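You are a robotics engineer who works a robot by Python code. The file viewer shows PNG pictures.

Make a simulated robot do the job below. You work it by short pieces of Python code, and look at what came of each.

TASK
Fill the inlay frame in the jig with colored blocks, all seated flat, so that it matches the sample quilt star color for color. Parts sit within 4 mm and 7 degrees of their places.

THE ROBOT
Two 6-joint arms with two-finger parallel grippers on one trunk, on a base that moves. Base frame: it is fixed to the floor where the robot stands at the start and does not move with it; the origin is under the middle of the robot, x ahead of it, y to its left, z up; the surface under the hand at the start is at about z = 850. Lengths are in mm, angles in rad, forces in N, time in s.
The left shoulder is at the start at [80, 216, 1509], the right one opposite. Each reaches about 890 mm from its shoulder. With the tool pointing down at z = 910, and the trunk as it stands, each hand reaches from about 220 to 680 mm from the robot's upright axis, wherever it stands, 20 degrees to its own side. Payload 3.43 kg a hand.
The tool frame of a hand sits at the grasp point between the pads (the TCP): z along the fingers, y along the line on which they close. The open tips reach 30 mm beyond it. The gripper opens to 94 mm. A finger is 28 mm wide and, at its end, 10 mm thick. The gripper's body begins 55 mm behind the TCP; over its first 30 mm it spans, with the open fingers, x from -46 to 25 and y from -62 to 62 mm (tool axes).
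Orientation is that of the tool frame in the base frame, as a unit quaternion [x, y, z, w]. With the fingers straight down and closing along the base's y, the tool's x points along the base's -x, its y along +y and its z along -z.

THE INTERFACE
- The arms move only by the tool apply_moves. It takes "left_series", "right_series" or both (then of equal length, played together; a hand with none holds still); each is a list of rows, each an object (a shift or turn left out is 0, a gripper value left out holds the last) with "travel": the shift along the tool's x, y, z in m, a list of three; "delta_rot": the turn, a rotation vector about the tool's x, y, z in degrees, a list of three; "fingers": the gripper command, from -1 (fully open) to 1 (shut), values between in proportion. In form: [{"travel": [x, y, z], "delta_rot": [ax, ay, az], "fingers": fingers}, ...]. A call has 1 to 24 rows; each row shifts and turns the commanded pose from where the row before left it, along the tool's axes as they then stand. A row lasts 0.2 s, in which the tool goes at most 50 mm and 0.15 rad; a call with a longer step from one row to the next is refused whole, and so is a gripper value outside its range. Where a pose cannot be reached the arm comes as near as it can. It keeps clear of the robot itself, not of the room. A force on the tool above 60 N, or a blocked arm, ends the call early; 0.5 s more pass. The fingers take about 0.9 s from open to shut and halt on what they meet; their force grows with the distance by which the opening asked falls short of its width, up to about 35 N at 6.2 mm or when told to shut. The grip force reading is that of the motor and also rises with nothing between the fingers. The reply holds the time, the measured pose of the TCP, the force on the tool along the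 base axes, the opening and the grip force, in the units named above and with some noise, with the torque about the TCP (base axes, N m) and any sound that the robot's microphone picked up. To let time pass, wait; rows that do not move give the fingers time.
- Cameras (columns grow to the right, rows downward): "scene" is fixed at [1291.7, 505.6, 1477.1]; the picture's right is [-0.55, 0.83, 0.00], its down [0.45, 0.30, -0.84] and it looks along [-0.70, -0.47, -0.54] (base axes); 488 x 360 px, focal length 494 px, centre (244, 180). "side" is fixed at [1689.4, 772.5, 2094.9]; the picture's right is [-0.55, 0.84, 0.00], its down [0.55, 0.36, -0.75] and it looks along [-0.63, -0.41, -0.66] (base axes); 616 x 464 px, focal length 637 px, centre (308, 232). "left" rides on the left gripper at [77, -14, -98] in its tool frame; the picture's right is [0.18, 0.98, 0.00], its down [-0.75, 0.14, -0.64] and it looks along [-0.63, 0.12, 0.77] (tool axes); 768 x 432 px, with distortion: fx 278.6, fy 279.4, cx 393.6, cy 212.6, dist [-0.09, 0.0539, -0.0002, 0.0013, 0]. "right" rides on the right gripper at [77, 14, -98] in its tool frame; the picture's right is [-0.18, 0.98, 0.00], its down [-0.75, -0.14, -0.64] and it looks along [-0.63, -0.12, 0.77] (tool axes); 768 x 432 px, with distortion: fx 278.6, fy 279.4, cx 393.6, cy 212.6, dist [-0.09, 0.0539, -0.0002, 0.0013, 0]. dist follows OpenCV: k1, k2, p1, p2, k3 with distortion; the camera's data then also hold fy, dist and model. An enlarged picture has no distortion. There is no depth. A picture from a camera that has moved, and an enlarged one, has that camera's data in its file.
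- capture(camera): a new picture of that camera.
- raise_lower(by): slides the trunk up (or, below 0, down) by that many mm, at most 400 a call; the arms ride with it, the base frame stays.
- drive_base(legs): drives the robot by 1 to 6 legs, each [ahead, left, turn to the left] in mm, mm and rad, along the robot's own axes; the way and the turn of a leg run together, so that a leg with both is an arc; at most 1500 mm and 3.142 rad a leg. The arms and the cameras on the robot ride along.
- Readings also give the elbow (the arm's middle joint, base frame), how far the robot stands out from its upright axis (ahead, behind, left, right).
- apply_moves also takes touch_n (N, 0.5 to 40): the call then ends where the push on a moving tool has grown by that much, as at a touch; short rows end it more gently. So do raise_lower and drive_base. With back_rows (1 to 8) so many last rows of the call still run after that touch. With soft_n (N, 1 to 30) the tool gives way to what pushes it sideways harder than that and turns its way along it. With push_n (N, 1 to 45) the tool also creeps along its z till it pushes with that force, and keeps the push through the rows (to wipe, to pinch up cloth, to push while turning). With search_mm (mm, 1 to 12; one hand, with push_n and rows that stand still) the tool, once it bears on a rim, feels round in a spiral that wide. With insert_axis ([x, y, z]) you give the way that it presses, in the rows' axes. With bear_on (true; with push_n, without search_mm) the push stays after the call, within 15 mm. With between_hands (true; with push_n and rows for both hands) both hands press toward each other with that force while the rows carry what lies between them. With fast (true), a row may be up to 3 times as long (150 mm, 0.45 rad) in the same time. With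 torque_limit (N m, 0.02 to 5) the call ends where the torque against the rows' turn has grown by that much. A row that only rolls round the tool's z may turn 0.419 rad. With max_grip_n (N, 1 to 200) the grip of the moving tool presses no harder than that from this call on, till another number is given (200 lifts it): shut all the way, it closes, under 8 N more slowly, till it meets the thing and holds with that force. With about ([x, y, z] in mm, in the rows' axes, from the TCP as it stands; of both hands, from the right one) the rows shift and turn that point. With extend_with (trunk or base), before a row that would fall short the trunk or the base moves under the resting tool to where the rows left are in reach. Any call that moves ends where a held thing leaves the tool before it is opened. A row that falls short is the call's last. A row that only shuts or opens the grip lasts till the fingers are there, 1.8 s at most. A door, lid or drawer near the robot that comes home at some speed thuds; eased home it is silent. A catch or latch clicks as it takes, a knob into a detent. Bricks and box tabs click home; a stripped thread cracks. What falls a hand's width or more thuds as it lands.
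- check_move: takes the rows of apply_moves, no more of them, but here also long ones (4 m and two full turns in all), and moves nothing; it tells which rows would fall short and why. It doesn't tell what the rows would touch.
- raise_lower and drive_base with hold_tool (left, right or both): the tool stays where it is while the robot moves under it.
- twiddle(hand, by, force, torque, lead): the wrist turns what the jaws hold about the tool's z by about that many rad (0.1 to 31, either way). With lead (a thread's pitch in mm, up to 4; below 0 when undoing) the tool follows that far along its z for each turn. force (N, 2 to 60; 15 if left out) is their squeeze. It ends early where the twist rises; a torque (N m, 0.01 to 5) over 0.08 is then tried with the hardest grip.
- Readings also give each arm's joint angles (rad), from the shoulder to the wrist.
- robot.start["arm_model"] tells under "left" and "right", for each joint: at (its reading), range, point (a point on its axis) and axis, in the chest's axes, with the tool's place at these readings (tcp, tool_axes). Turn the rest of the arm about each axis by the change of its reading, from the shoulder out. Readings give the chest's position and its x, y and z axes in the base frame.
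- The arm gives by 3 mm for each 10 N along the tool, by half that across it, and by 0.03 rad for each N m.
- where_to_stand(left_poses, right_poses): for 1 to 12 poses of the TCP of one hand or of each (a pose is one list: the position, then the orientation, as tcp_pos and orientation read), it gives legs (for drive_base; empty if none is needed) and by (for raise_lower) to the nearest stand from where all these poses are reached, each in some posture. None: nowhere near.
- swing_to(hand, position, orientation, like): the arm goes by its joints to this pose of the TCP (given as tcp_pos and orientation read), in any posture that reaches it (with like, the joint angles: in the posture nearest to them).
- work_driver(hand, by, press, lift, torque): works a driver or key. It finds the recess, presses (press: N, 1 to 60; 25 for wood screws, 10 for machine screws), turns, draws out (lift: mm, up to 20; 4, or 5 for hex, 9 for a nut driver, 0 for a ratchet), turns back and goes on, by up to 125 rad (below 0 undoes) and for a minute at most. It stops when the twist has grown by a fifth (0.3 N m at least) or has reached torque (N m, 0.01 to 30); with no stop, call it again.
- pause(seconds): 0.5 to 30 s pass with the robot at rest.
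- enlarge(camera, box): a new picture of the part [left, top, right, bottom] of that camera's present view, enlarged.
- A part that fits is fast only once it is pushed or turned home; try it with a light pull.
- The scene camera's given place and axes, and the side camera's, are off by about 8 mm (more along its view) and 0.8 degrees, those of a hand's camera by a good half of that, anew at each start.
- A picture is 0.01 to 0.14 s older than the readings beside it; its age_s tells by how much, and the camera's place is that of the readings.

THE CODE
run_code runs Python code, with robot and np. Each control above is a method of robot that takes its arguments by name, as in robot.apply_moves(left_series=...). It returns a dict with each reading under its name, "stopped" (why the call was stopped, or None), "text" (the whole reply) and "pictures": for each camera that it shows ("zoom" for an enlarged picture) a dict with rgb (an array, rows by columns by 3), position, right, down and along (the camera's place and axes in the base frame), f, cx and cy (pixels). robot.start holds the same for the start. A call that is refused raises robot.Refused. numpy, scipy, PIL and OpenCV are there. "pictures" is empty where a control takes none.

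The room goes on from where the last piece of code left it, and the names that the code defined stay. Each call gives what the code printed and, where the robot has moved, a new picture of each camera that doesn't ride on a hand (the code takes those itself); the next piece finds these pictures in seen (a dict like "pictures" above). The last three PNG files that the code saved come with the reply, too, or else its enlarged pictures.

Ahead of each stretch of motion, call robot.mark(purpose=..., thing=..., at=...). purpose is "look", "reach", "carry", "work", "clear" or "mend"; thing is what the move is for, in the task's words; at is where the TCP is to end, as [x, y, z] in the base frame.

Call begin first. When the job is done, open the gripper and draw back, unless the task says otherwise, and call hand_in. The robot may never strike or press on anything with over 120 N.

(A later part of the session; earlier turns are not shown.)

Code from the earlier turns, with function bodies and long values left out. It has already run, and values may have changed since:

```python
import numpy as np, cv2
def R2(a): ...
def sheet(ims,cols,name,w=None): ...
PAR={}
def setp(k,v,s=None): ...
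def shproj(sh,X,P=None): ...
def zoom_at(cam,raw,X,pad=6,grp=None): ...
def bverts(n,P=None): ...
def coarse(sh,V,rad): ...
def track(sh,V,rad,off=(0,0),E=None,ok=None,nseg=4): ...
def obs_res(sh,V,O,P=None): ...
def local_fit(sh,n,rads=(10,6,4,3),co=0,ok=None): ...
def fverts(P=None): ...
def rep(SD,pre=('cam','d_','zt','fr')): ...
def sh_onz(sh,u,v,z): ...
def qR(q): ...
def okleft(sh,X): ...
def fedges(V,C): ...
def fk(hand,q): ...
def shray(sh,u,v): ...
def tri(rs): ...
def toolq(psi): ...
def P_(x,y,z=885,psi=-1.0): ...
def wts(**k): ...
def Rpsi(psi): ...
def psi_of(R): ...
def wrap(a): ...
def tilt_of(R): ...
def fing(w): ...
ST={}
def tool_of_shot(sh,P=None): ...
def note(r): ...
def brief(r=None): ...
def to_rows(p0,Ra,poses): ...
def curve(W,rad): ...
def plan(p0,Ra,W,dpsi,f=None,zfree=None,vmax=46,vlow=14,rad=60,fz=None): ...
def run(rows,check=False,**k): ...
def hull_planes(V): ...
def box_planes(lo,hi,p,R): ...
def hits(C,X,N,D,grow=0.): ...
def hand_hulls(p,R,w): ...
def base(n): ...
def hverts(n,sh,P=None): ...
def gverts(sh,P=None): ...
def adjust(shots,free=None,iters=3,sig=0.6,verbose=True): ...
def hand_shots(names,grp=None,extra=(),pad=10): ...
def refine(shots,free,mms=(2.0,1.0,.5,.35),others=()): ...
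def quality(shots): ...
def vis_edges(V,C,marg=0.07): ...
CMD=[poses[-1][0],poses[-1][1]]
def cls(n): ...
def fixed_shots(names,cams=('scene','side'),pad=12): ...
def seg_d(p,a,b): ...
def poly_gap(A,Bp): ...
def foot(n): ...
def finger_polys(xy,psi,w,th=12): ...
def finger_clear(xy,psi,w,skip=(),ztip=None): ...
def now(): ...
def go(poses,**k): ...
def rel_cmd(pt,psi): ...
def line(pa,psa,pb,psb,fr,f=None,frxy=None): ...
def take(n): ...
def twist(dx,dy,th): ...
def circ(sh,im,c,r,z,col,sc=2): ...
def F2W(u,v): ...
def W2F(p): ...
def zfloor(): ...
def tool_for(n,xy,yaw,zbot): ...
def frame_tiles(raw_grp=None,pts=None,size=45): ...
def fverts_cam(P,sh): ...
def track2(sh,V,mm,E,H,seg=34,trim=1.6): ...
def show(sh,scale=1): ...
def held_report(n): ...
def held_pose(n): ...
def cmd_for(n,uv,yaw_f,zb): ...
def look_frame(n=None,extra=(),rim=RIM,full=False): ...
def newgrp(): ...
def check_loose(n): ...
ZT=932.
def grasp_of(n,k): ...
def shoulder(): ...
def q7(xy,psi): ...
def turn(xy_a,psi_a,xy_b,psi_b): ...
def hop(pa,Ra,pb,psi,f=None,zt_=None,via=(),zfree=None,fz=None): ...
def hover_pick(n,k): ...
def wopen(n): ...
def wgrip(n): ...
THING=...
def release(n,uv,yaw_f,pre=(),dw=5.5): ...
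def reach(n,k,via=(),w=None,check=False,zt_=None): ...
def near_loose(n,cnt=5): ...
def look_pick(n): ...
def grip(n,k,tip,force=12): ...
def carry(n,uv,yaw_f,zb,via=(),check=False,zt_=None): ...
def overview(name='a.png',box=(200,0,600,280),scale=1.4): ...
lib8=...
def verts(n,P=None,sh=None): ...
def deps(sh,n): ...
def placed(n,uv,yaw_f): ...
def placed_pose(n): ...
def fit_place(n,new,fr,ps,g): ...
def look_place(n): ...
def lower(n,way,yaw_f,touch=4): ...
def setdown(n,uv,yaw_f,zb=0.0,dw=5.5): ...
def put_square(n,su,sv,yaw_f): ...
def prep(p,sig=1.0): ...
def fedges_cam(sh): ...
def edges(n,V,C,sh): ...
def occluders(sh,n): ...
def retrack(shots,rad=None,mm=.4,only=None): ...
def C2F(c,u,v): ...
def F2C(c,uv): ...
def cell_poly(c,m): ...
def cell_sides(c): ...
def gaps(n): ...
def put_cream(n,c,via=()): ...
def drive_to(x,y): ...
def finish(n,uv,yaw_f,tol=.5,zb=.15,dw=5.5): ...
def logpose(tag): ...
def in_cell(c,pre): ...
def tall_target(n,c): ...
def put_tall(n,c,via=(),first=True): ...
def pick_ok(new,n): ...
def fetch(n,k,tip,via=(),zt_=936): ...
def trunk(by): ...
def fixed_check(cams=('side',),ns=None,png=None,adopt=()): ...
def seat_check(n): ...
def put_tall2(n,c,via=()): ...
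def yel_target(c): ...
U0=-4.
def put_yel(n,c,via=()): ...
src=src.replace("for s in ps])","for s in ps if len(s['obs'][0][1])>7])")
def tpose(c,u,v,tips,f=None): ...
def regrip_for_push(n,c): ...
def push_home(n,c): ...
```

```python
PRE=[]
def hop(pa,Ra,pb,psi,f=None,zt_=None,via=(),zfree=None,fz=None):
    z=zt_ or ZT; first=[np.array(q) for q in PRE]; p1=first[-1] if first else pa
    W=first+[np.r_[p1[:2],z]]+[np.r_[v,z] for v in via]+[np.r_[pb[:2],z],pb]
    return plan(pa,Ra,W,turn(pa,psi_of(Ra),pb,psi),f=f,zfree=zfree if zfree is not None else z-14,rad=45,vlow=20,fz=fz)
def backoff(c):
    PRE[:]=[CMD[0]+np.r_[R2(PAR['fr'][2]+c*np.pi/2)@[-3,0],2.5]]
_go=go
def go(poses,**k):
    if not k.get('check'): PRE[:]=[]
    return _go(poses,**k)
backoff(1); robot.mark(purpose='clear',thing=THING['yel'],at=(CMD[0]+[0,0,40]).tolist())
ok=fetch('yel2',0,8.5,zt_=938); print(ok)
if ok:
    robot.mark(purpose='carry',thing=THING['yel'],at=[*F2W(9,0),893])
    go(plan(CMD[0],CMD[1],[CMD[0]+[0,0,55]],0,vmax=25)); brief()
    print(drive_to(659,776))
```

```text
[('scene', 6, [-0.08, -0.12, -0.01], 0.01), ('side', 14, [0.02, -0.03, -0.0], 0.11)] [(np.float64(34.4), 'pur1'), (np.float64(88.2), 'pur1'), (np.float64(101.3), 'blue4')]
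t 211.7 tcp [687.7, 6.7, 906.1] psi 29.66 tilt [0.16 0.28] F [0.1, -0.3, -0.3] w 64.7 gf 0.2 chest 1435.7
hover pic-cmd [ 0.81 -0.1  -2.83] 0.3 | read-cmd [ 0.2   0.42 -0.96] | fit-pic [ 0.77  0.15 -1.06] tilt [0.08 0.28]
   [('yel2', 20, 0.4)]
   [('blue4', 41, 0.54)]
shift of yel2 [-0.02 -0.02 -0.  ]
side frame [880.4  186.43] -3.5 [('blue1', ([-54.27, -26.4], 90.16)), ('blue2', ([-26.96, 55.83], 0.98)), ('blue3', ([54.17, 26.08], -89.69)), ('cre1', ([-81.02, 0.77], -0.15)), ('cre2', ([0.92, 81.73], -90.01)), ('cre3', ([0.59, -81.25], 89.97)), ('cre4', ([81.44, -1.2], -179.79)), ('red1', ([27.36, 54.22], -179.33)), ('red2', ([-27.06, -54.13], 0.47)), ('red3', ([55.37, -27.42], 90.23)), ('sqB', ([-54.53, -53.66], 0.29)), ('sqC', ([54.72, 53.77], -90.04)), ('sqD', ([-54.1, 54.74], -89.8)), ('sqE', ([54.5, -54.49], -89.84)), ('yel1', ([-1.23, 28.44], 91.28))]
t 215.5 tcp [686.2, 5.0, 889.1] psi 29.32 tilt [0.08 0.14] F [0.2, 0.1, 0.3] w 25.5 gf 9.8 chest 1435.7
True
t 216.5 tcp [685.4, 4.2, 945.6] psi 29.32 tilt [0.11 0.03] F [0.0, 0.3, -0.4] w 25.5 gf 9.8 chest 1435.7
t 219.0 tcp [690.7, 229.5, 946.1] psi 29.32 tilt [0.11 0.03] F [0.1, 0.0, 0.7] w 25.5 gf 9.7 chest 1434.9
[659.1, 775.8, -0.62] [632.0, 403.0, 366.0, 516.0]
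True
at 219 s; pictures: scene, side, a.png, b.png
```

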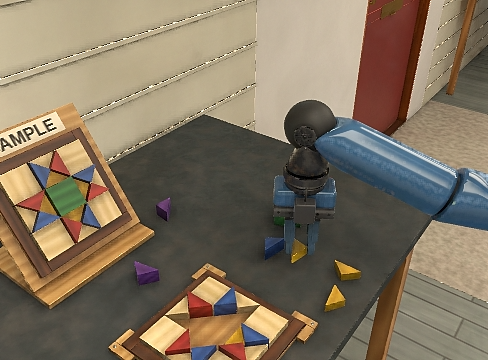

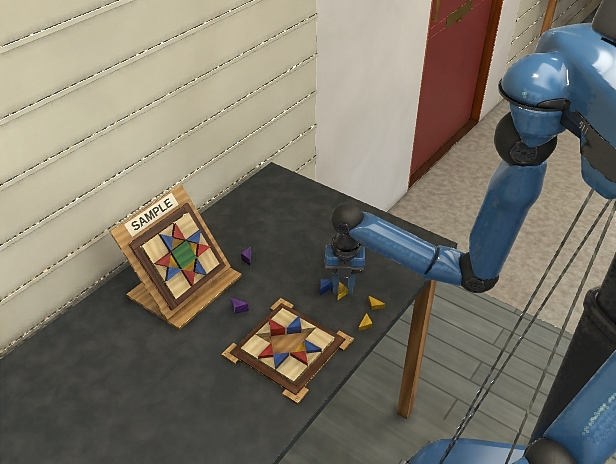

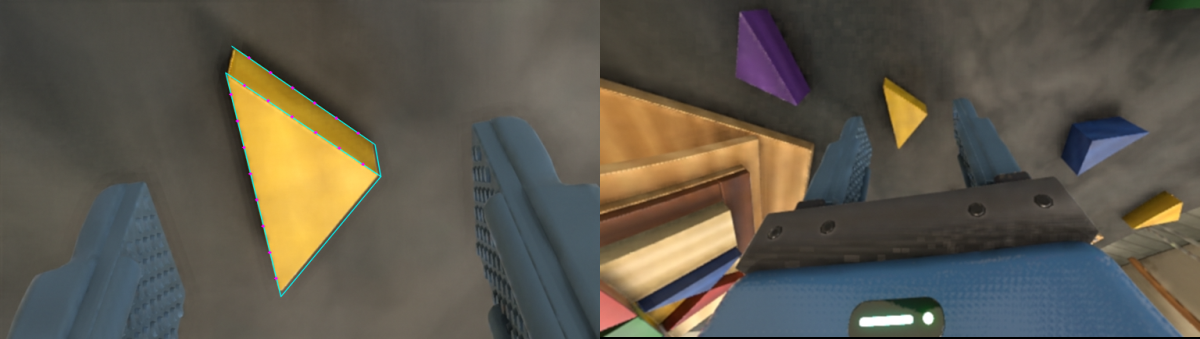

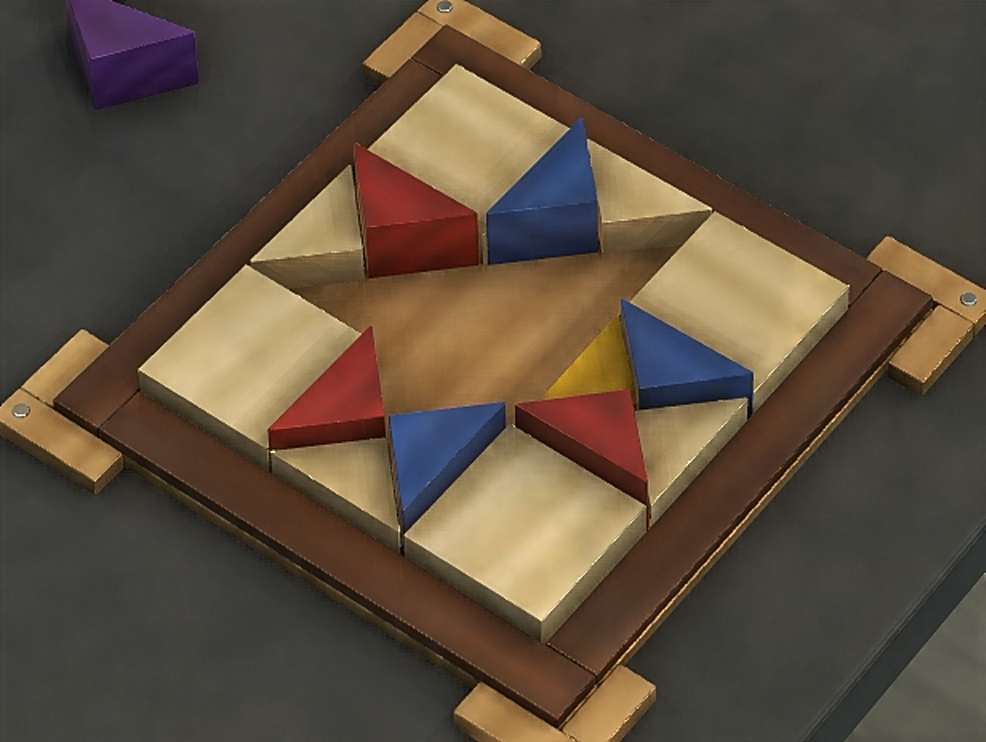

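```python
def put_yel(n,c,via=(),zt_=940):
    ut,vt=yel_target(c); yaw=wrap(c*np.pi/2)
    if not carry(n,C2F(c,U0,vt),yaw,23,via=via,zt_=zt_): return False
    look_place(n); ut,vt=yel_target(c); v0=float(np.clip(vt,-.6,.6))
    pc,Rc=cmd_for(n,C2F(c,U0,v0),yaw,0); print('target',ut,vt,gaps(n),'fingers',finger_clear(pc,psi_of(Rc),31,ztip=zfloor()+5))
    ok=lower(n,[(C2F(c,U0,v0),z) for z in(19,14.2,9.4,4.8,1.6,.4)],yaw,touch=3)
    look_place(n); print(gaps(n),'fingers',finger_clear(now()[0],psi_of(now()[1]),31,ztip=zfloor()+5)); overview(box=(200,0,600,270),scale=1.2); return ok
U0=-4.5
setp('b_yel1@',[-1.23,28.35,np.radians(91.2)],[.3,.3,.008])
print(put_yel('yel2',0,zt_=float(CMD[0][2])))
```

```text
t 222.8 tcp [888.4, 185.2, 916.6] psi -93.4 tilt [ 0.24 -0.09] F [0.3, -0.3, -0.1] w 25.5 gf 10.4 chest 1436.1
frame pic-cmd [0.8  0.75 1.88] -0.01 | read-cmd [-0.36  0.87  0.3 ] | fit-pic [ 0.16  0.79 -0.99] tilt [ 0.26 -0.12]
edge points 248 median 0.21 p90 0.95
frame [880.1  185.94] -3.47 [('blue1', ([-54.58, -26.7], 89.94)), ('blue2', ([-27.06, 55.21], 0.9)), ('blue3', ([53.92, 25.86], -90.12)), ('cre1', ([-81.19, 0.7], 0.1)), ('cre4', ([81.33, -1.24], -179.97)), ('red1', ([27.49, 54.01], -179.77)), ('red3', ([55.15, -27.74], 90.4)), ('sqC', ([54.58, 53.54], -90.01)), ('sqD', ([-54.13, 54.49], -89.73)), ('yel1', ([-1.23, 28.3], 91.17))]
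held [[-3.59, -26.0], [22.8, 0.36], [-3.55, 26.74]] bottom over floor [22.13 22.2  22.26] tips over floor 32.39
in hand [  0.125 -13.281 -24.614   1.572  -0.004   0.005]
target 28.3 -1.5317273053624767 [(1.55, 'yel1@'), (18.03, 'blue2@'), (18.33, 'red2@'), (21.39, 'blue3@'), (22.31, 'sqC@')] fingers [(np.float64(2.6), 'blue3@'), (np.float64(4.2), 'red3@'), (np.float64(13.3), 'sqC@')]
STOPPED: stopped in row 6 (right hand): the force on the tool changed by as much as was asked; the commanded pose now lies on the row's line, as far along as the tool got
t 224.7 tcp [889.3, 183.6, 896.6] psi -93.32 tilt [ 0.08 -0.08] F [-0.2, -0.3, 0.6] w 25.5 gf 9.7 chest 1436.1
frame pic-cmd [-0.19  1.06 -1.3 ] -0.16 | read-cmd [0. 0. 0.] | fit-pic [ 0.14 -0.31  0.43] tilt [ 0.2  -0.12]
edge points 244 median 0.22 p90 1.05
frame [880.1  186.01] -3.5 [('blue1', ([-54.73, -26.48], 90.51)), ('blue2', ([-27.08, 55.14], 0.82)), ('blue3', ([53.85, 25.78], -90.15)), ('cre1', ([-81.15, 0.71], 0.14)), ('cre4', ([81.3, -1.24], 179.96)), ('red1', ([27.38, 53.99], -179.88)), ('red3', ([55.12, -27.74], 90.5)), ('sqC', ([54.57, 53.49], -90.04)), ('sqD', ([-54.12, 54.44], -89.72)), ('yel1', ([-1.23, 28.25], 91.19))]
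held [[-3.93, -27.65], [22.46, -1.29], [-3.9, 25.09]] bottom over floor [0.53 0.81 1.02] tips over floor 10.93
in hand [  0.244 -13.285 -24.574   1.57   -0.004   0.012]
[(3.24, 'yel1@'), (16.9, 'red2@'), (18.97, 'blue2@'), (22.24, 'sqE@'), (22.78, 'blue3@')] fingers [(np.float64(2.5), 'blue3@'), (np.float64(3.4), 'red3@'), (np.float64(12.7), 'sqE@')]
False
at 225 s; pictures: scene, side, a.png
```

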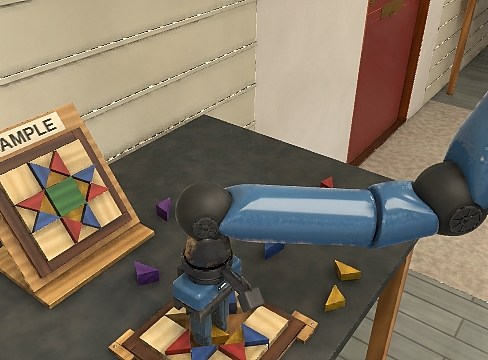

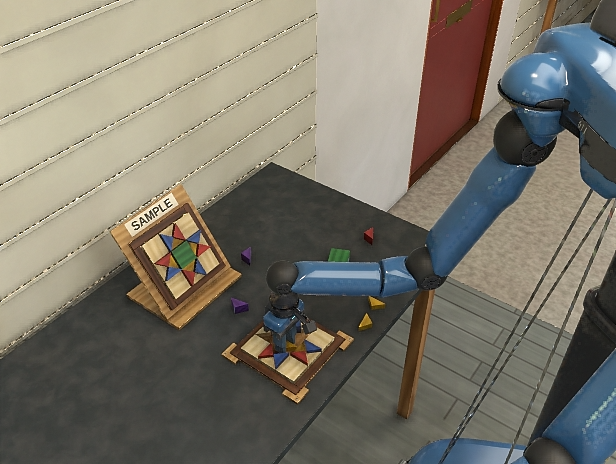

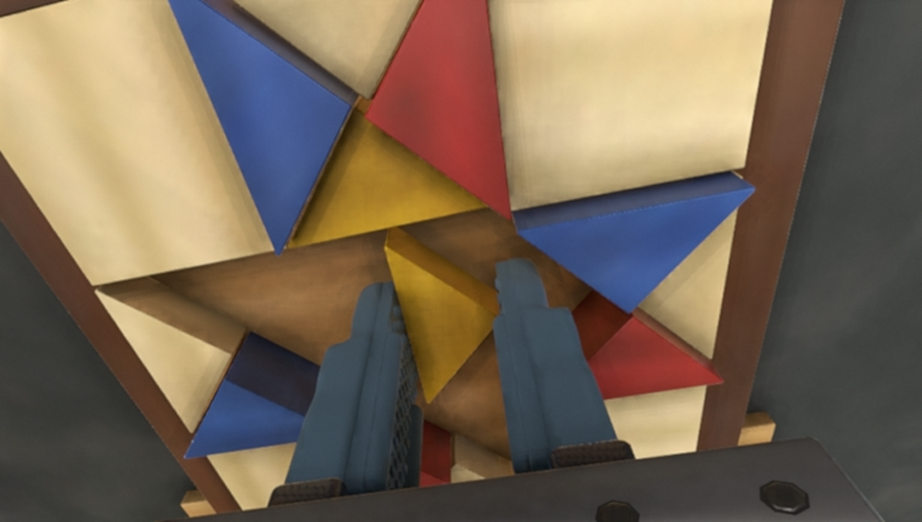

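```python
def regrip_for_push(n,c):
    ut,vt=yel_target(c); cc,yw=held_pose(n); uh,vh=F2C(c,W2F(cc)); h=cc[2]-zfloor()
    if h<1.2 and abs(vh-vt)<1.3 and abs(uh-U0)<1.5: release(n,W2F(cc),wrap(yw-PAR['fr'][2]),dw=4.2); brief(); v0=vh
    else: v0=float(np.clip(vt,-.6,.6)); setdown(n,C2F(c,U0,v0),wrap(c*np.pi/2),zb=.3,dw=4.2); uh=U0
    u,v=F2C(c,W2F(CMD[0])); z=CMD[0][2]-30-zfloor(); ue=uh-3+47
    robot.mark(purpose='work',thing=THING['yel'],at=tpose(c,ut+47,vt,8.6)[0].tolist())
    poses=[tpose(c,u,v,z+8),tpose(c,u,v,z+18),tpose(c,u+.5,v,32),tpose(c,u+4,v0,34,-1.),tpose(c,u+12,v0,34),tpose(c,u+21,v0,34),tpose(c,ue-3,v0,33.5),tpose(c,ue,v0,33)]
    go(poses); brief(); look_place(None)
regrip_for_push('yel2',0); push_home('yel2',0)
```

```text
t 225.5 tcp [889.2, 184.0, 896.8] psi -93.32 tilt [ 0.08 -0.08] F [0.3, 0.2, -0.4] w 30.4 gf 0.1 chest 1436.1
t 227.6 tcp [919.1, 180.8, 917.9] psi -93.4 tilt [0.08 0.08] F [-0.3, 0.2, -0.5] w 94.0 gf 0.0 chest 1436.1
frame pic-cmd [ 0.07 -1.36 -1.12] -0.16 | read-cmd [-0.93 -1.49  0.1 ] | fit-pic [0.14 0.63 1.61] tilt [0.07 0.15]
edge points 335 median 0.28 p90 0.98
frame [880.08 185.78] -3.53 [('blue1', ([-54.46, -26.78], 89.98)), ('blue2', ([-27.2, 55.3], 0.85)), ('blue3', ([53.84, 25.82], -90.16)), ('cre1', ([-81.2, 0.8], 0.23)), ('cre2', ([1.33, 81.15], -89.99)), ('cre3', ([0.14, -81.41], 89.73)), ('cre4', ([81.37, -1.24], 179.96)), ('red1', ([27.25, 54.06], -179.7)), ('red2', ([-27.54, -54.36], 0.36)), ('red3', ([55.03, -27.69], 90.22)), ('sqC', ([54.62, 53.53], -90.05)), ('sqD', ([-54.17, 54.5], -89.74)), ('sqE', ([54.34, -54.76], -89.92)), ('yel1', ([-1.23, 28.29], 91.11)), ('yel2', ([-3.88, -1.77], 0.24))]
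push from -3.88 -1.77 to 28.3 -1.55 w 94.0 fingers [(np.float64(3.0), 'yel2@'), (np.float64(5.7), 'cre4@'), (np.float64(12.6), 'red3@')]
t 230.7 tcp [952.3, 179.3, 894.1] psi -93.49 tilt [0.08 0.08] F [-0.3, 0.2, -0.2] w 94.0 gf 0.0 chest 1436.1
frame pic-cmd [-0.79  0.96 -0.35] -0.13 | read-cmd [-2.84 -0.29  0.7 ] | fit-pic [ 0.15 -0.29  0.44] tilt [0.08 0.17]
edge points 255 median 0.24 p90 1.35
frame [880.04 185.82] -3.49 [('blue1', ([-54.54, -26.84], 89.69)), ('blue2', ([-27.28, 55.37], 0.91)), ('blue3', ([53.83, 25.77], -90.16)), ('cre1', ([-81.38, 0.75], 0.21)), ('cre2', ([0.99, 81.36], -90.03)), ('red1', ([27.0, 53.93], -179.6)), ('red3', ([54.93, -27.72], 90.17)), ('sqC', ([54.56, 53.54], -90.05)), ('sqD', ([-54.33, 54.55], -89.73)), ('yel1', ([-1.35, 28.29], 91.15))]
pad at [27.67 -1.02] yellow at [27.51 -1.17]
at 231 s; pictures: scene, side, a.png
```

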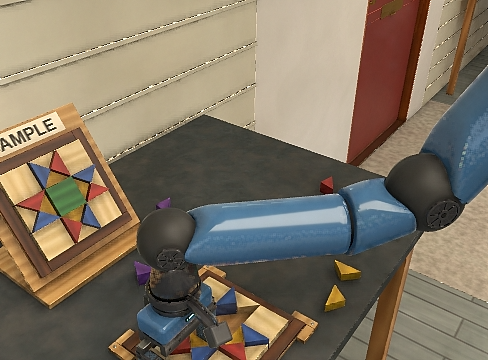

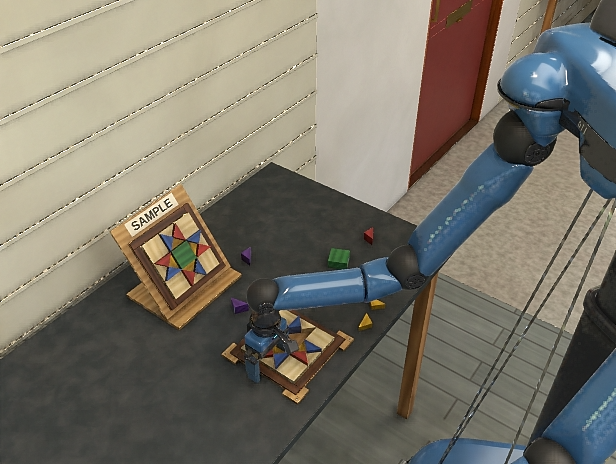

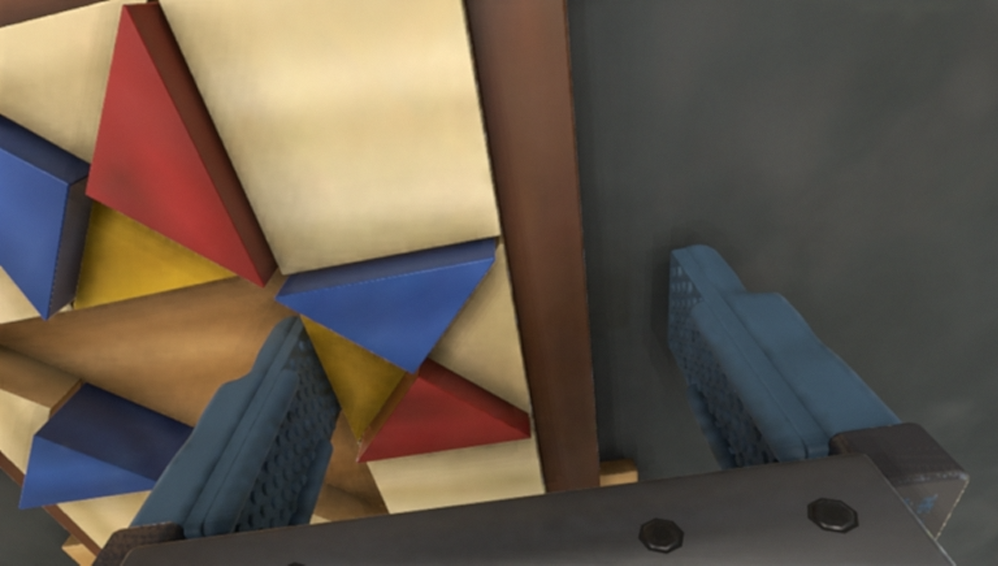

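```python
def push_more(n,c,ut=28.3):
    u,v=F2C(c,W2F(now()[0])); z=now()[0][2]-30-zfloor()
    if u-47<ut-.45:
        go([tpose(c,ut+47+.15,v,z),tpose(c,ut+47+.2,v,z)],touch_n=4); brief(); placed(n,C2F(c,ut,F2C(c,PAR['b_'+n+'@'][:2])[1]),wrap(c*np.pi/2))
    backoff(c); robot.mark(purpose='clear',thing=THING['yel'],at=(CMD[0]+[0,0,40]).tolist())
push_more('yel2',0)
if fetch('red4',1,22.3,zt_=938): print(put_tall2('red4',2))
```

```text
t 231.3 tcp [954.9, 180.3, 892.6] psi -93.4 tilt [0.08 0.08] F [0.5, -0.4, -0.3] w 94.0 gf 0.0 chest 1436.1
[('scene', 18, [-0.16, -0.11, 0.0], 0.17), ('side', 14, [-0.1, -0.07, -0.0], 0.15)] [(np.float64(70.2), 'green'), (np.float64(99.0), 'green'), (np.float64(193.9), 'blue4')]
t 235.5 tcp [418.2, 157.1, 915.3] psi 27.07 tilt [0.22 0.05] F [-0.2, 0.3, 0.0] w 46.1 gf 0.1 chest 1434.7
hover pic-cmd [-1.64  1.3  -1.78] -0.01 | read-cmd [-0.97  1.28 -1.84] | fit-pic [-0.   -0.58 -0.2 ] tilt [0.16 0.11]
   [('red4', 26, 0.55)]
shift of red4 [ 0.01 -0.   -0.  ]
side frame [880.43 186.39] -3.5 [('blue1', ([-54.38, -26.45], 90.16)), ('blue2', ([-27.05, 55.87], 0.99)), ('blue3', ([54.45, 26.34], -89.58)), ('cre1', ([-81.07, 0.72], -0.1)), ('cre2', ([0.98, 81.61], -89.91)), ('cre3', ([0.51, -81.27], 89.96)), ('cre4', ([81.41, -1.22], -179.88)), ('red1', ([27.31, 54.25], -179.35)), ('red2', ([-27.12, -54.22], 0.51)), ('red3', ([55.68, -27.52], 90.13)), ('sqB', ([-54.45, -53.77], -0.25)), ('sqC', ([54.69, 53.77], -89.97)), ('sqD', ([-54.15, 54.73], -89.7)), ('sqE', ([54.47, -54.49], -89.89)), ('yel1', ([-1.29, 28.46], 91.22)), ('yel2', ([29.11, -1.17], 0.16))]
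t 238.4 tcp [420.5, 154.7, 900.4] psi 26.71 tilt [0.17 0.28] F [0.2, 0.2, 0.9] w 25.8 gf 9.6 chest 1434.7
t 241.3 tcp [831.4, 200.0, 939.0] psi -3.67 tilt [-0.   -0.11] F [0.0, -0.2, -0.8] w 25.7 gf 10.1 chest 1434.3
frame pic-cmd [ 0.11 -0.45  1.88] -0.12 | read-cmd [ 0.63 -0.66  1.9 ] | fit-pic [ 0.43 -0.86 -0.27] tilt [ 0.11 -0.12]
edge points 209 median 0.12 p90 0.51
frame [879.88 186.09] -3.51 [('blue1', ([-54.69, -26.85], 89.93)), ('blue2', ([-27.32, 55.48], 0.82)), ('cre1', ([-81.37, 0.86], 0.05)), ('cre2', ([0.95, 81.26], -89.99)), ('red2', ([-27.22, -53.98], 0.51)), ('sqB', ([-54.74, -53.9], -0.22)), ('sqD', ([-54.36, 54.35], -89.66))]
held [[-76.61, 22.97], [-50.12, -3.22], [-23.93, 23.27]] bottom over floor [31.54 31.51 31.45] tips over floor 53.91
in hand [ -0.995  12.924 -26.791  -1.563   0.001   0.004]
target 53.89500061926217 -26.860462008342207 [(0.42, 'cre1@'), (1.25, 'blue1@'), (4.5, 'yel1@'), (4.51, 'sqD@'), (5.79, 'blue2@')]
t 243.1 tcp [828.3, 203.3, 913.5] psi -3.67 tilt [0.23 0.11] F [-0.7, -0.2, -0.1] w 25.7 gf 9.9 chest 1434.3
frame pic-cmd [0.7  1.21 1.24] 0.21 | read-cmd [ 0.45 -0.01  0.78] | fit-pic [-0.23 -0.44 -0.82] tilt [0.15 0.12]
edge points 171 median 0.14 p90 0.81
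frame [879.98 186.23] -3.49 [('blue1', ([-54.48, -26.67], 89.93)), ('blue2', ([-27.34, 55.55], 0.79)), ('cre1', ([-81.33, 0.68], 0.02)), ('red2', ([-27.5, -54.21], 0.41)), ('sqB', ([-54.66, -53.86], -0.16)), ('sqD', ([-54.36, 54.54], -89.76))]
held [[-79.93, 27.57], [-53.45, 1.37], [-27.25, 27.85]] bottom over floor [6.05 5.99 5.97] tips over floor 28.34
in hand [ -1.011  12.939 -26.754  -1.563  -0.002   0.005]
[(-0.06, 'yel1@'), (0.11, 'sqD@'), (1.32, 'blue2@'), (1.38, 'cre1@'), (1.9, 'blue1@')]
((np.float64(-53.89500061926217), np.float64(26.860462008342214)), -1.5707963267948966)
True
at 243 s; pictures: scene, side, b.png, a.png
```

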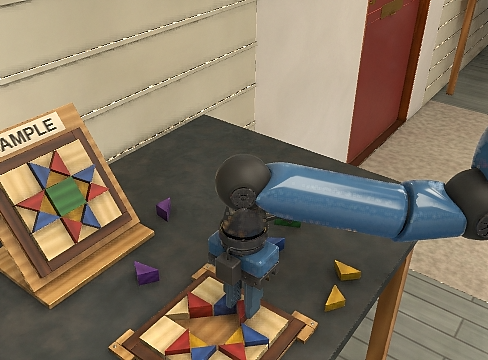

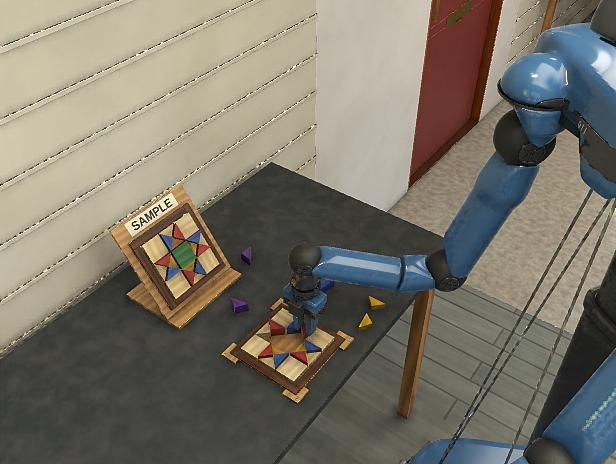

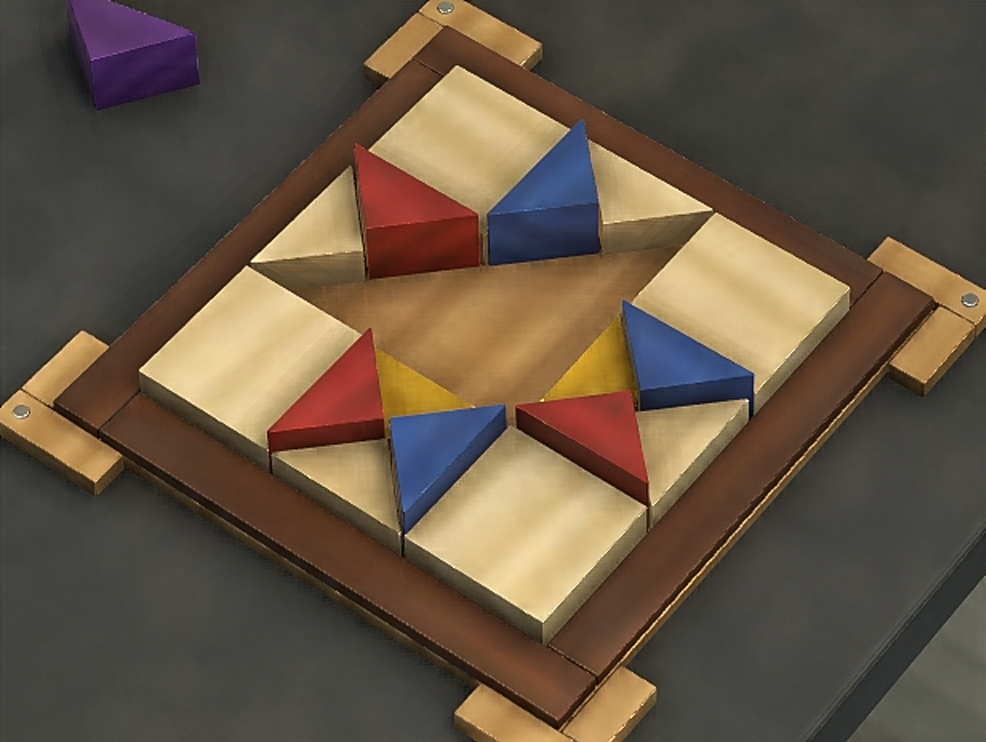

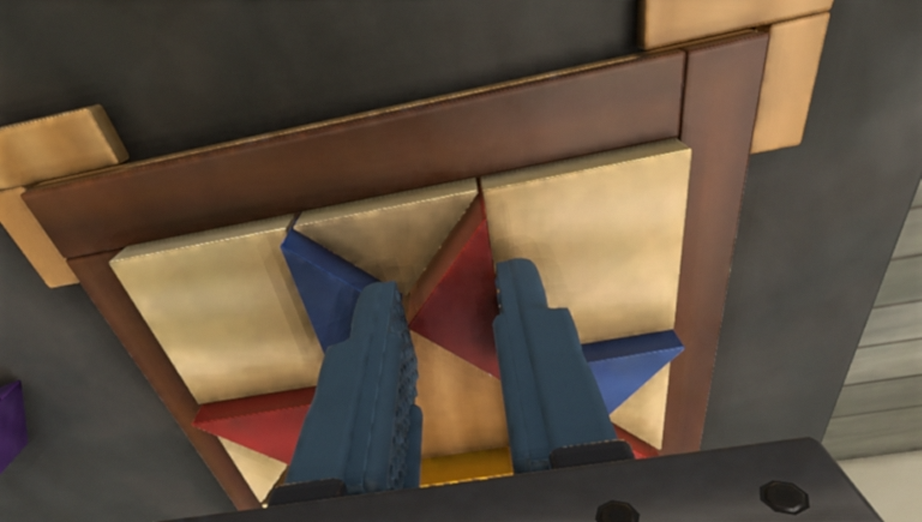

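```python
setdown('red4',(-54.3,27.4),-np.pi/2,zb=5.5)
if fetch('blue4',1,22.3,zt_=938): print(put_tall2('blue4',3))
```

```text
t 243.9 tcp [827.4, 203.4, 913.2] psi -4.24 tilt [0.23 0.11] F [-0.9, -0.6, 0.2] w 31.6 gf 0.0 chest 1434.3
[('scene', 0, [0.0, 0.0, 0.0], None), ('side', 0, [0.0, 0.0, 0.0], None)] [(np.float64(52.5), 'green'), (np.float64(83.5), 'green'), (np.float64(86.4), 'yel3')]
t 245.8 tcp [658.4, 152.8, 916.4] psi -14.93 tilt [0.01 0.11] F [-0.8, 0.7, 0.1] w 43.4 gf 0.0 chest 1436.6
hover pic-cmd [ 0.1   2.33 -1.87] 0.0 | read-cmd [-0.47 -0.25 -0.73] | fit-pic [ 0.4  -1.15  0.5 ] tilt [0.07 0.24]
   [('blue4', 26, 0.36)]
   [('yel4', 26, 0.59)]
shift of blue4 [ 0.  0. -0.]
side frame [880.42 186.36] -3.5 [('blue1', ([-54.31, -26.51], 89.86)), ('blue2', ([-27.05, 55.87], 1.04)), ('blue3', ([54.49, 26.32], -89.68)), ('cre1', ([-81.16, 0.68], 0.09)), ('cre2', ([0.94, 81.67], -90.03)), ('cre3', ([0.52, -81.26], 89.96)), ('cre4', ([81.44, -1.2], -179.91)), ('red1', ([27.33, 54.22], -179.4)), ('red2', ([-27.11, -54.28], 0.52)), ('red3', ([55.69, -27.51], 90.14)), ('red4', ([-54.37, 27.4], -89.62)), ('sqB', ([-54.44, -53.76], -0.2)), ('sqC', ([54.71, 53.77], -89.98)), ('sqD', ([-54.19, 54.82], -89.81)), ('sqE', ([54.49, -54.5], -89.87)), ('yel1', ([-1.26, 28.45], 91.27)), ('yel2', ([29.16, -1.17], 0.19))]
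t 248.5 tcp [657.9, 152.0, 902.4] psi -14.93 tilt [0.14 0.21] F [0.5, 0.2, 0.1] w 25.6 gf 9.6 chest 1435.5
t 251.6 tcp [887.0, 131.8, 938.2] psi -93.4 tilt [0.   0.16] F [-0.1, 0.1, 0.5] w 25.5 gf 9.6 chest 1435.5
frame pic-cmd [ 1.6  -1.73  0.99] 0.11 | read-cmd [-1.31 -3.74  1.1 ] | fit-pic [-0.93  0.22 -0.27] tilt [-0.05  0.1 ]
edge points 228 median 0.29 p90 1.78
frame [880.27 186.13] -3.47 [('blue1', ([-54.45, -26.84], 89.73)), ('cre1', ([-81.17, 0.68], 0.04)), ('red2', ([-27.25, -54.59], 0.3)), ('red3', ([55.39, -27.65], 90.2)), ('red4', ([-54.47, 27.4], -89.94)), ('sqB', ([-54.47, -53.78], -0.22)), ('sqE', ([54.38, -54.58], -89.86))]
held [[25.27, -24.73], [-1.41, -50.89], [24.74, -77.57]] bottom over floor [31.23 30.91 30.47] tips over floor 53.02
in hand [  0.082  13.239 -26.565  -1.582  -0.001   0.014]
target 54.21907997741776 26.737095174941633 [(1.16, 'cre3@'), (1.91, 'red2@'), (2.29, 'sqE@'), (3.65, 'yel2@'), (3.75, 'red3@')]
t 253.4 tcp [886.8, 129.9, 912.4] psi -93.32 tilt [0.   0.16] F [1.0, 0.2, -0.6] w 25.5 gf 9.7 chest 1435.5
frame pic-cmd [-0.8  -0.84 -1.08] -0.42 | read-cmd [-3.72 -0.83 -0.28] | fit-pic [0.13 0.49 0.9 ] tilt [-0.03  0.15]
edge points 205 median 0.38 p90 1.89
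frame [880.16 185.94] -3.44 [('blue1', ([-54.45, -27.22], 89.47)), ('cre1', ([-81.05, 0.68], -0.01)), ('red2', ([-27.26, -54.95], 0.3)), ('red3', ([55.81, -27.74], 90.1)), ('red4', ([-54.35, 26.98], -90.01)), ('sqB', ([-54.43, -53.84], -0.4))]
held [[26.47, -27.84], [-0.17, -54.04], [26.03, -80.68]] bottom over floor [6.08 5.86 5.44] tips over floor 27.7
in hand [ -0.244  13.391 -26.32   -1.581  -0.001   0.011]
[(0.05, 'cre3@'), (0.96, 'red2@'), (1.04, 'sqE@'), (2.42, 'yel2@'), (2.94, 'red3@')]
((np.float64(26.737095174941622), np.float64(-54.21907997741777)), -3.141592653589793)
True
at 253 s; pictures: scene, side, b.png, a.png
```

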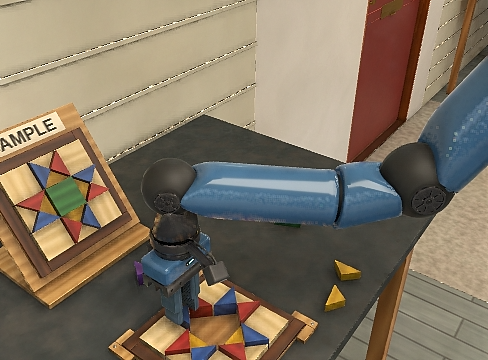

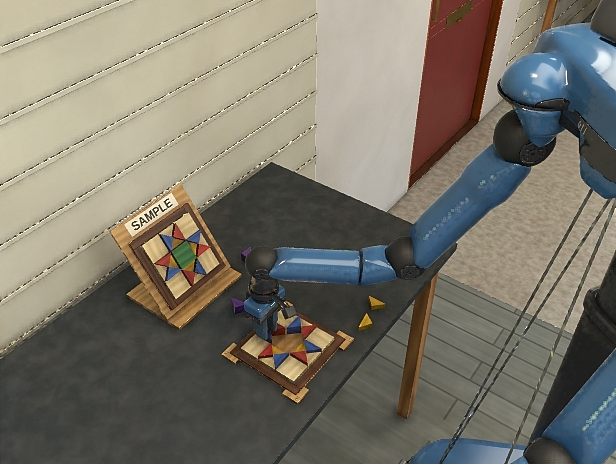

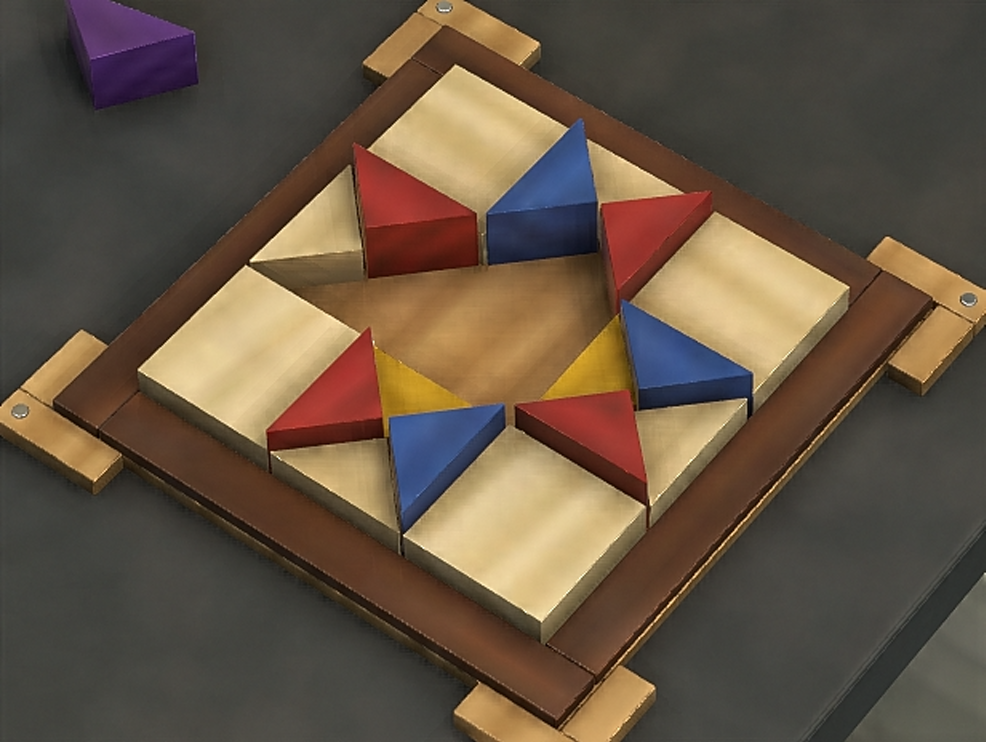

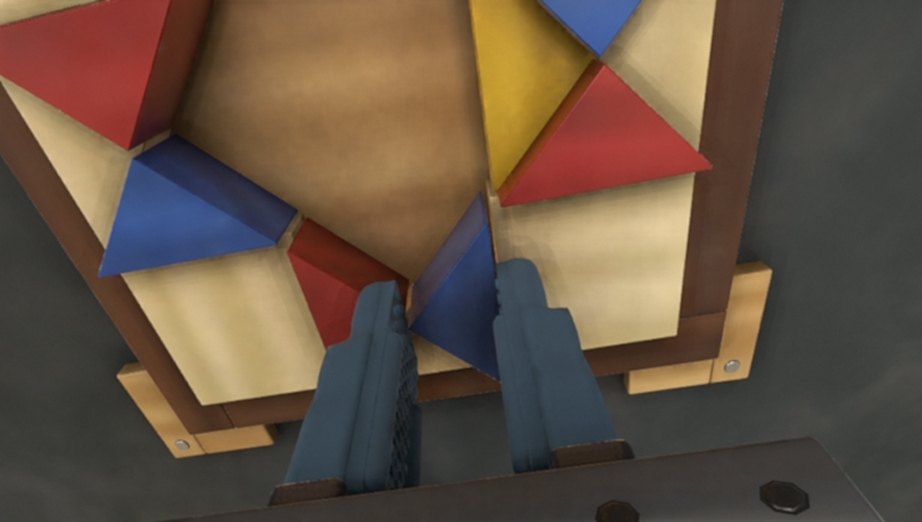

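```python
side={'blue1':([-54.31,-26.51],89.86),'blue2':([-27.05,55.87],1.04),'blue3':([54.49,26.32],-89.68),'red1':([27.33,54.22],-179.4),'red2':([-27.11,-54.28],0.52),'red3':([55.69,-27.51],90.14),'red4':([-54.37,27.4],-89.62),'yel1':([-1.26,28.45],91.27),'yel2':([29.16,-1.17],0.19)}
for m,(uv,a) in side.items(): setp('b_'+m+'@',[uv[0]-.1,uv[1]-.2,np.radians(a)],[.4,.4,.008])
new=look_place('blue4'); print(gaps('blue4'),tall_target('blue4',3))
sheet([show(s) for s in new if len(s['obs'][0][1])>5],4,'a.png',w=420)
```

```text
frame pic-cmd [-0.13 -0.49 -0.9 ] -0.42 | read-cmd [-3.05 -0.48 -0.1 ] | fit-pic [0.41 0.7  1.62] tilt [-0.03  0.15]
edge points 217 median 0.34 p90 1.66
frame [880.02 185.66] -3.48 [('blue1', ([-54.36, -26.9], 89.63)), ('cre1', ([-81.08, 0.68], 0.0)), ('red2', ([-27.02, -54.83], 0.45)), ('red3', ([55.58, -27.85], 90.09)), ('red4', ([-54.35, 27.38], -89.95)), ('sqB', ([-54.41, -53.83], -0.34)), ('sqE', ([54.35, -54.55], -89.91))]
held [[26.92, -27.34], [0.31, -53.58], [26.55, -80.18]] bottom over floor [6.8  6.54 6.17] tips over floor 28.42
in hand [ -0.216  13.387 -26.34   -1.581  -0.001   0.011]
[(0.61, 'sqE@'), (0.76, 'cre3@'), (1.29, 'red2@'), (2.1, 'yel2@'), (2.26, 'red3@')] (54.4, np.float64(26.821327239413034), 1, -3.141592653589793, 'red2@')
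at 253 s; pictures: a.png
```

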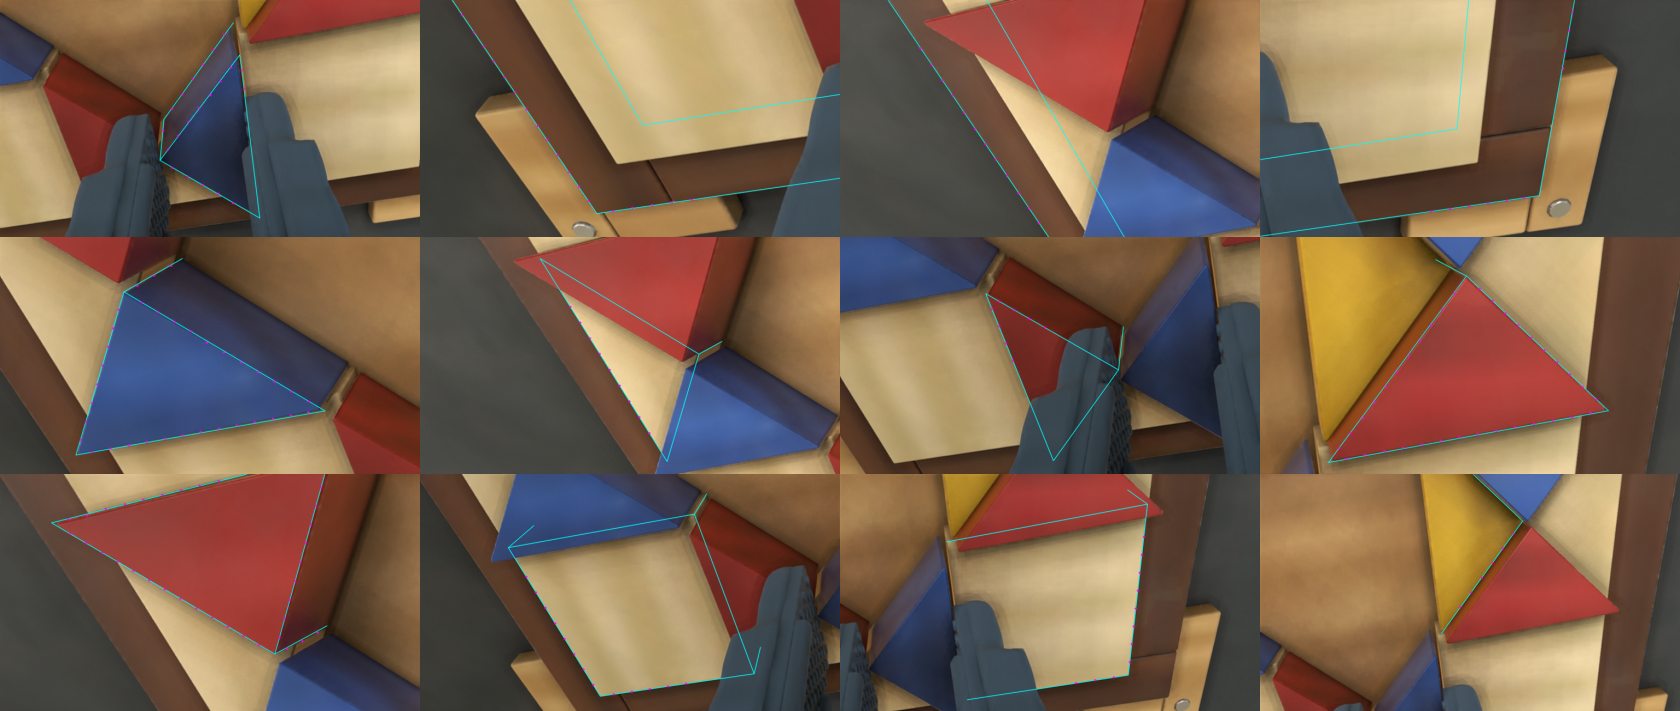

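```python
release('blue4',(26.6,-54.0),np.pi); brief()
if fetch('yel3',0,8.5,zt_=938): print(put_yel('yel3',3)) if False else None
```

```text
t 254.2 tcp [889.9, 130.4, 914.5] psi -93.32 tilt [-0.07  0.25] F [0.2, 1.1, -0.4] w 32.0 gf 0.1 chest 1435.5
[('scene', 30, [-0.02, -0.02, -0.0], 0.13), ('side', 20, [0.01, 0.01, -0.0], 0.08)] [(np.float64(8.2), 'yel4'), (np.float64(64.2), 'yel4'), (np.float64(125.5), 'green')]
10 right hand would fall short: row 9, 10 (row 9: the arm would meet the robot's body; short by 16.0 mm and 0.0 rad; the last pose is in reach with the trunk moved by -50.0 mm; with extend_with the robot looks for a place from which the rows are in reach)
at 254 s; pictures: scene, side, 1232_zoom.png, 1233_zoom.png
```

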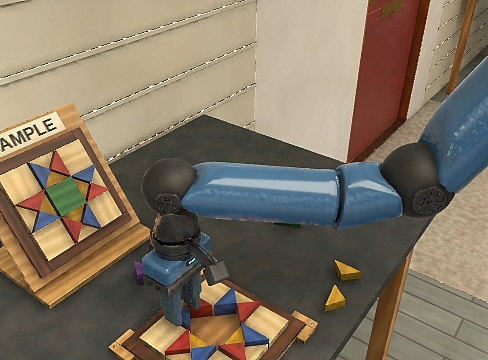

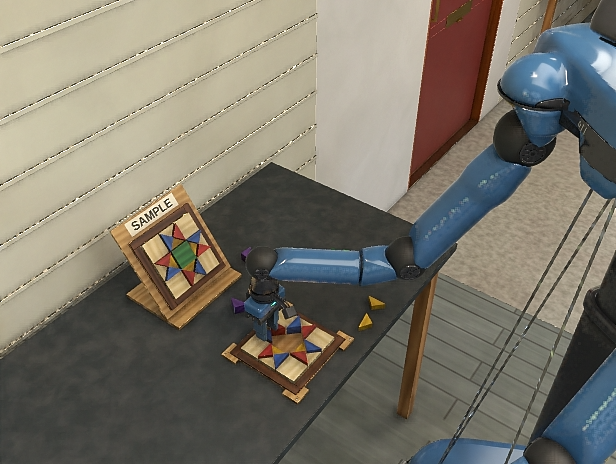

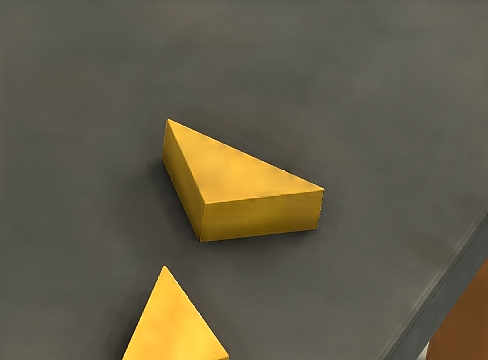

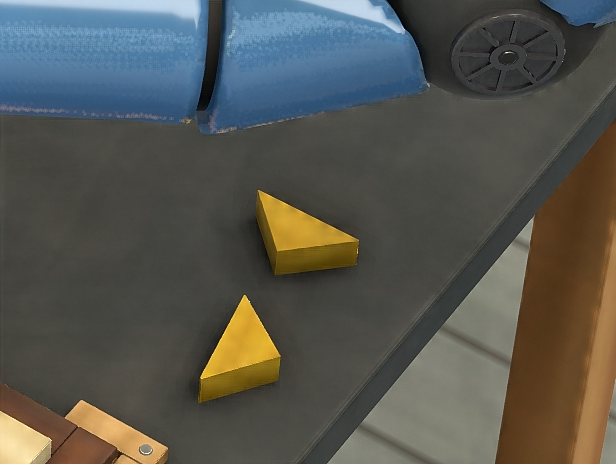

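```python
bx,by_,bh=ST['r']['robot x, y, heading']; shift=np.array([0,50.])
pb,psi=hover_pick('yel3',0); pm=np.r_[pb[:2]-shift,925]
poses=plan(CMD[0],CMD[1],[np.r_[CMD[0][:2],940],np.r_[pm[:2]+[40,-15],938],pm],turn(CMD[0],psi_of(CMD[1]),pm,psi),f=fing(42),zfree=924,rad=45,vlow=20)
res=robot.check_move(right_series=to_rows(CMD[0],CMD[1],poses+[(pm-[0,0,40],poses[-1][1],None)]))['text']; print(res)
if res=='every row is in reach':
    robot.mark(purpose='reach',thing=THING['yel'],at=(pb-[0,0,20]).tolist())
    go(poses); brief(); print(drive_to(bx,by_+50))
    new=look_pick('yel3'); fixed_check(png='b.png'); print(pick_ok(new,'yel3'))
```

```text
every row is in reach
t 256.4 tcp [644.6, 249.0, 925.4] psi -92.75 tilt [ 0.32 -0.01] F [-0.5, -0.2, 0.7] w 41.7 gf 0.0 chest 1435.5
t 257.9 tcp [644.7, 302.7, 925.9] psi -92.75 tilt [ 0.32 -0.01] F [-0.8, -0.4, 0.4] w 41.7 gf 0.1 chest 1435.8
[659.2, 825.3, -0.622] [631.0, 386.0, 364.0, 489.0]
True
hover pic-cmd [0. 0. 0.] 0.0 | read-cmd [-0.87  0.87  1.31] | fit-pic [-0.22  1.96  0.72] tilt [ 0.21 -0.11]
   [('yel3', 26, 0.39)]
   [('yel4', 31, 0.16)]
shift of yel3 [ 0.01 -0.03 -0.  ]
side frame [880.41 186.4 ] -3.52 [('blue1', ([-54.21, -26.53], 89.88)), ('blue2', ([-27.04, 55.97], 0.98)), ('blue3', ([54.55, 26.37], -89.47)), ('blue4', ([25.94, -53.49], -179.7)), ('cre1', ([-81.13, 0.68], 0.07)), ('cre2', ([0.96, 81.68], -89.97)), ('cre3', ([0.57, -81.31], 89.88)), ('cre4', ([81.47, -1.1], -179.92)), ('red1', ([27.34, 54.25], -179.38)), ('red2', ([-27.03, -54.3], 0.51)), ('red3', ([55.63, -27.43], 89.92)), ('red4', ([-54.39, 27.42], -89.7)), ('sqB', ([-54.4, -53.77], -0.25)), ('sqC', ([54.72, 53.81], -89.99)), ('sqD', ([-54.19, 54.83], -89.85)), ('sqE', ([54.52, -54.46], -89.84)), ('yel1', ([-1.14, 28.46], 91.36)), ('yel2', ([29.21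, -1.31], 0.14))]
True
at 258 s; pictures: scene, side, a.png, b.png
```

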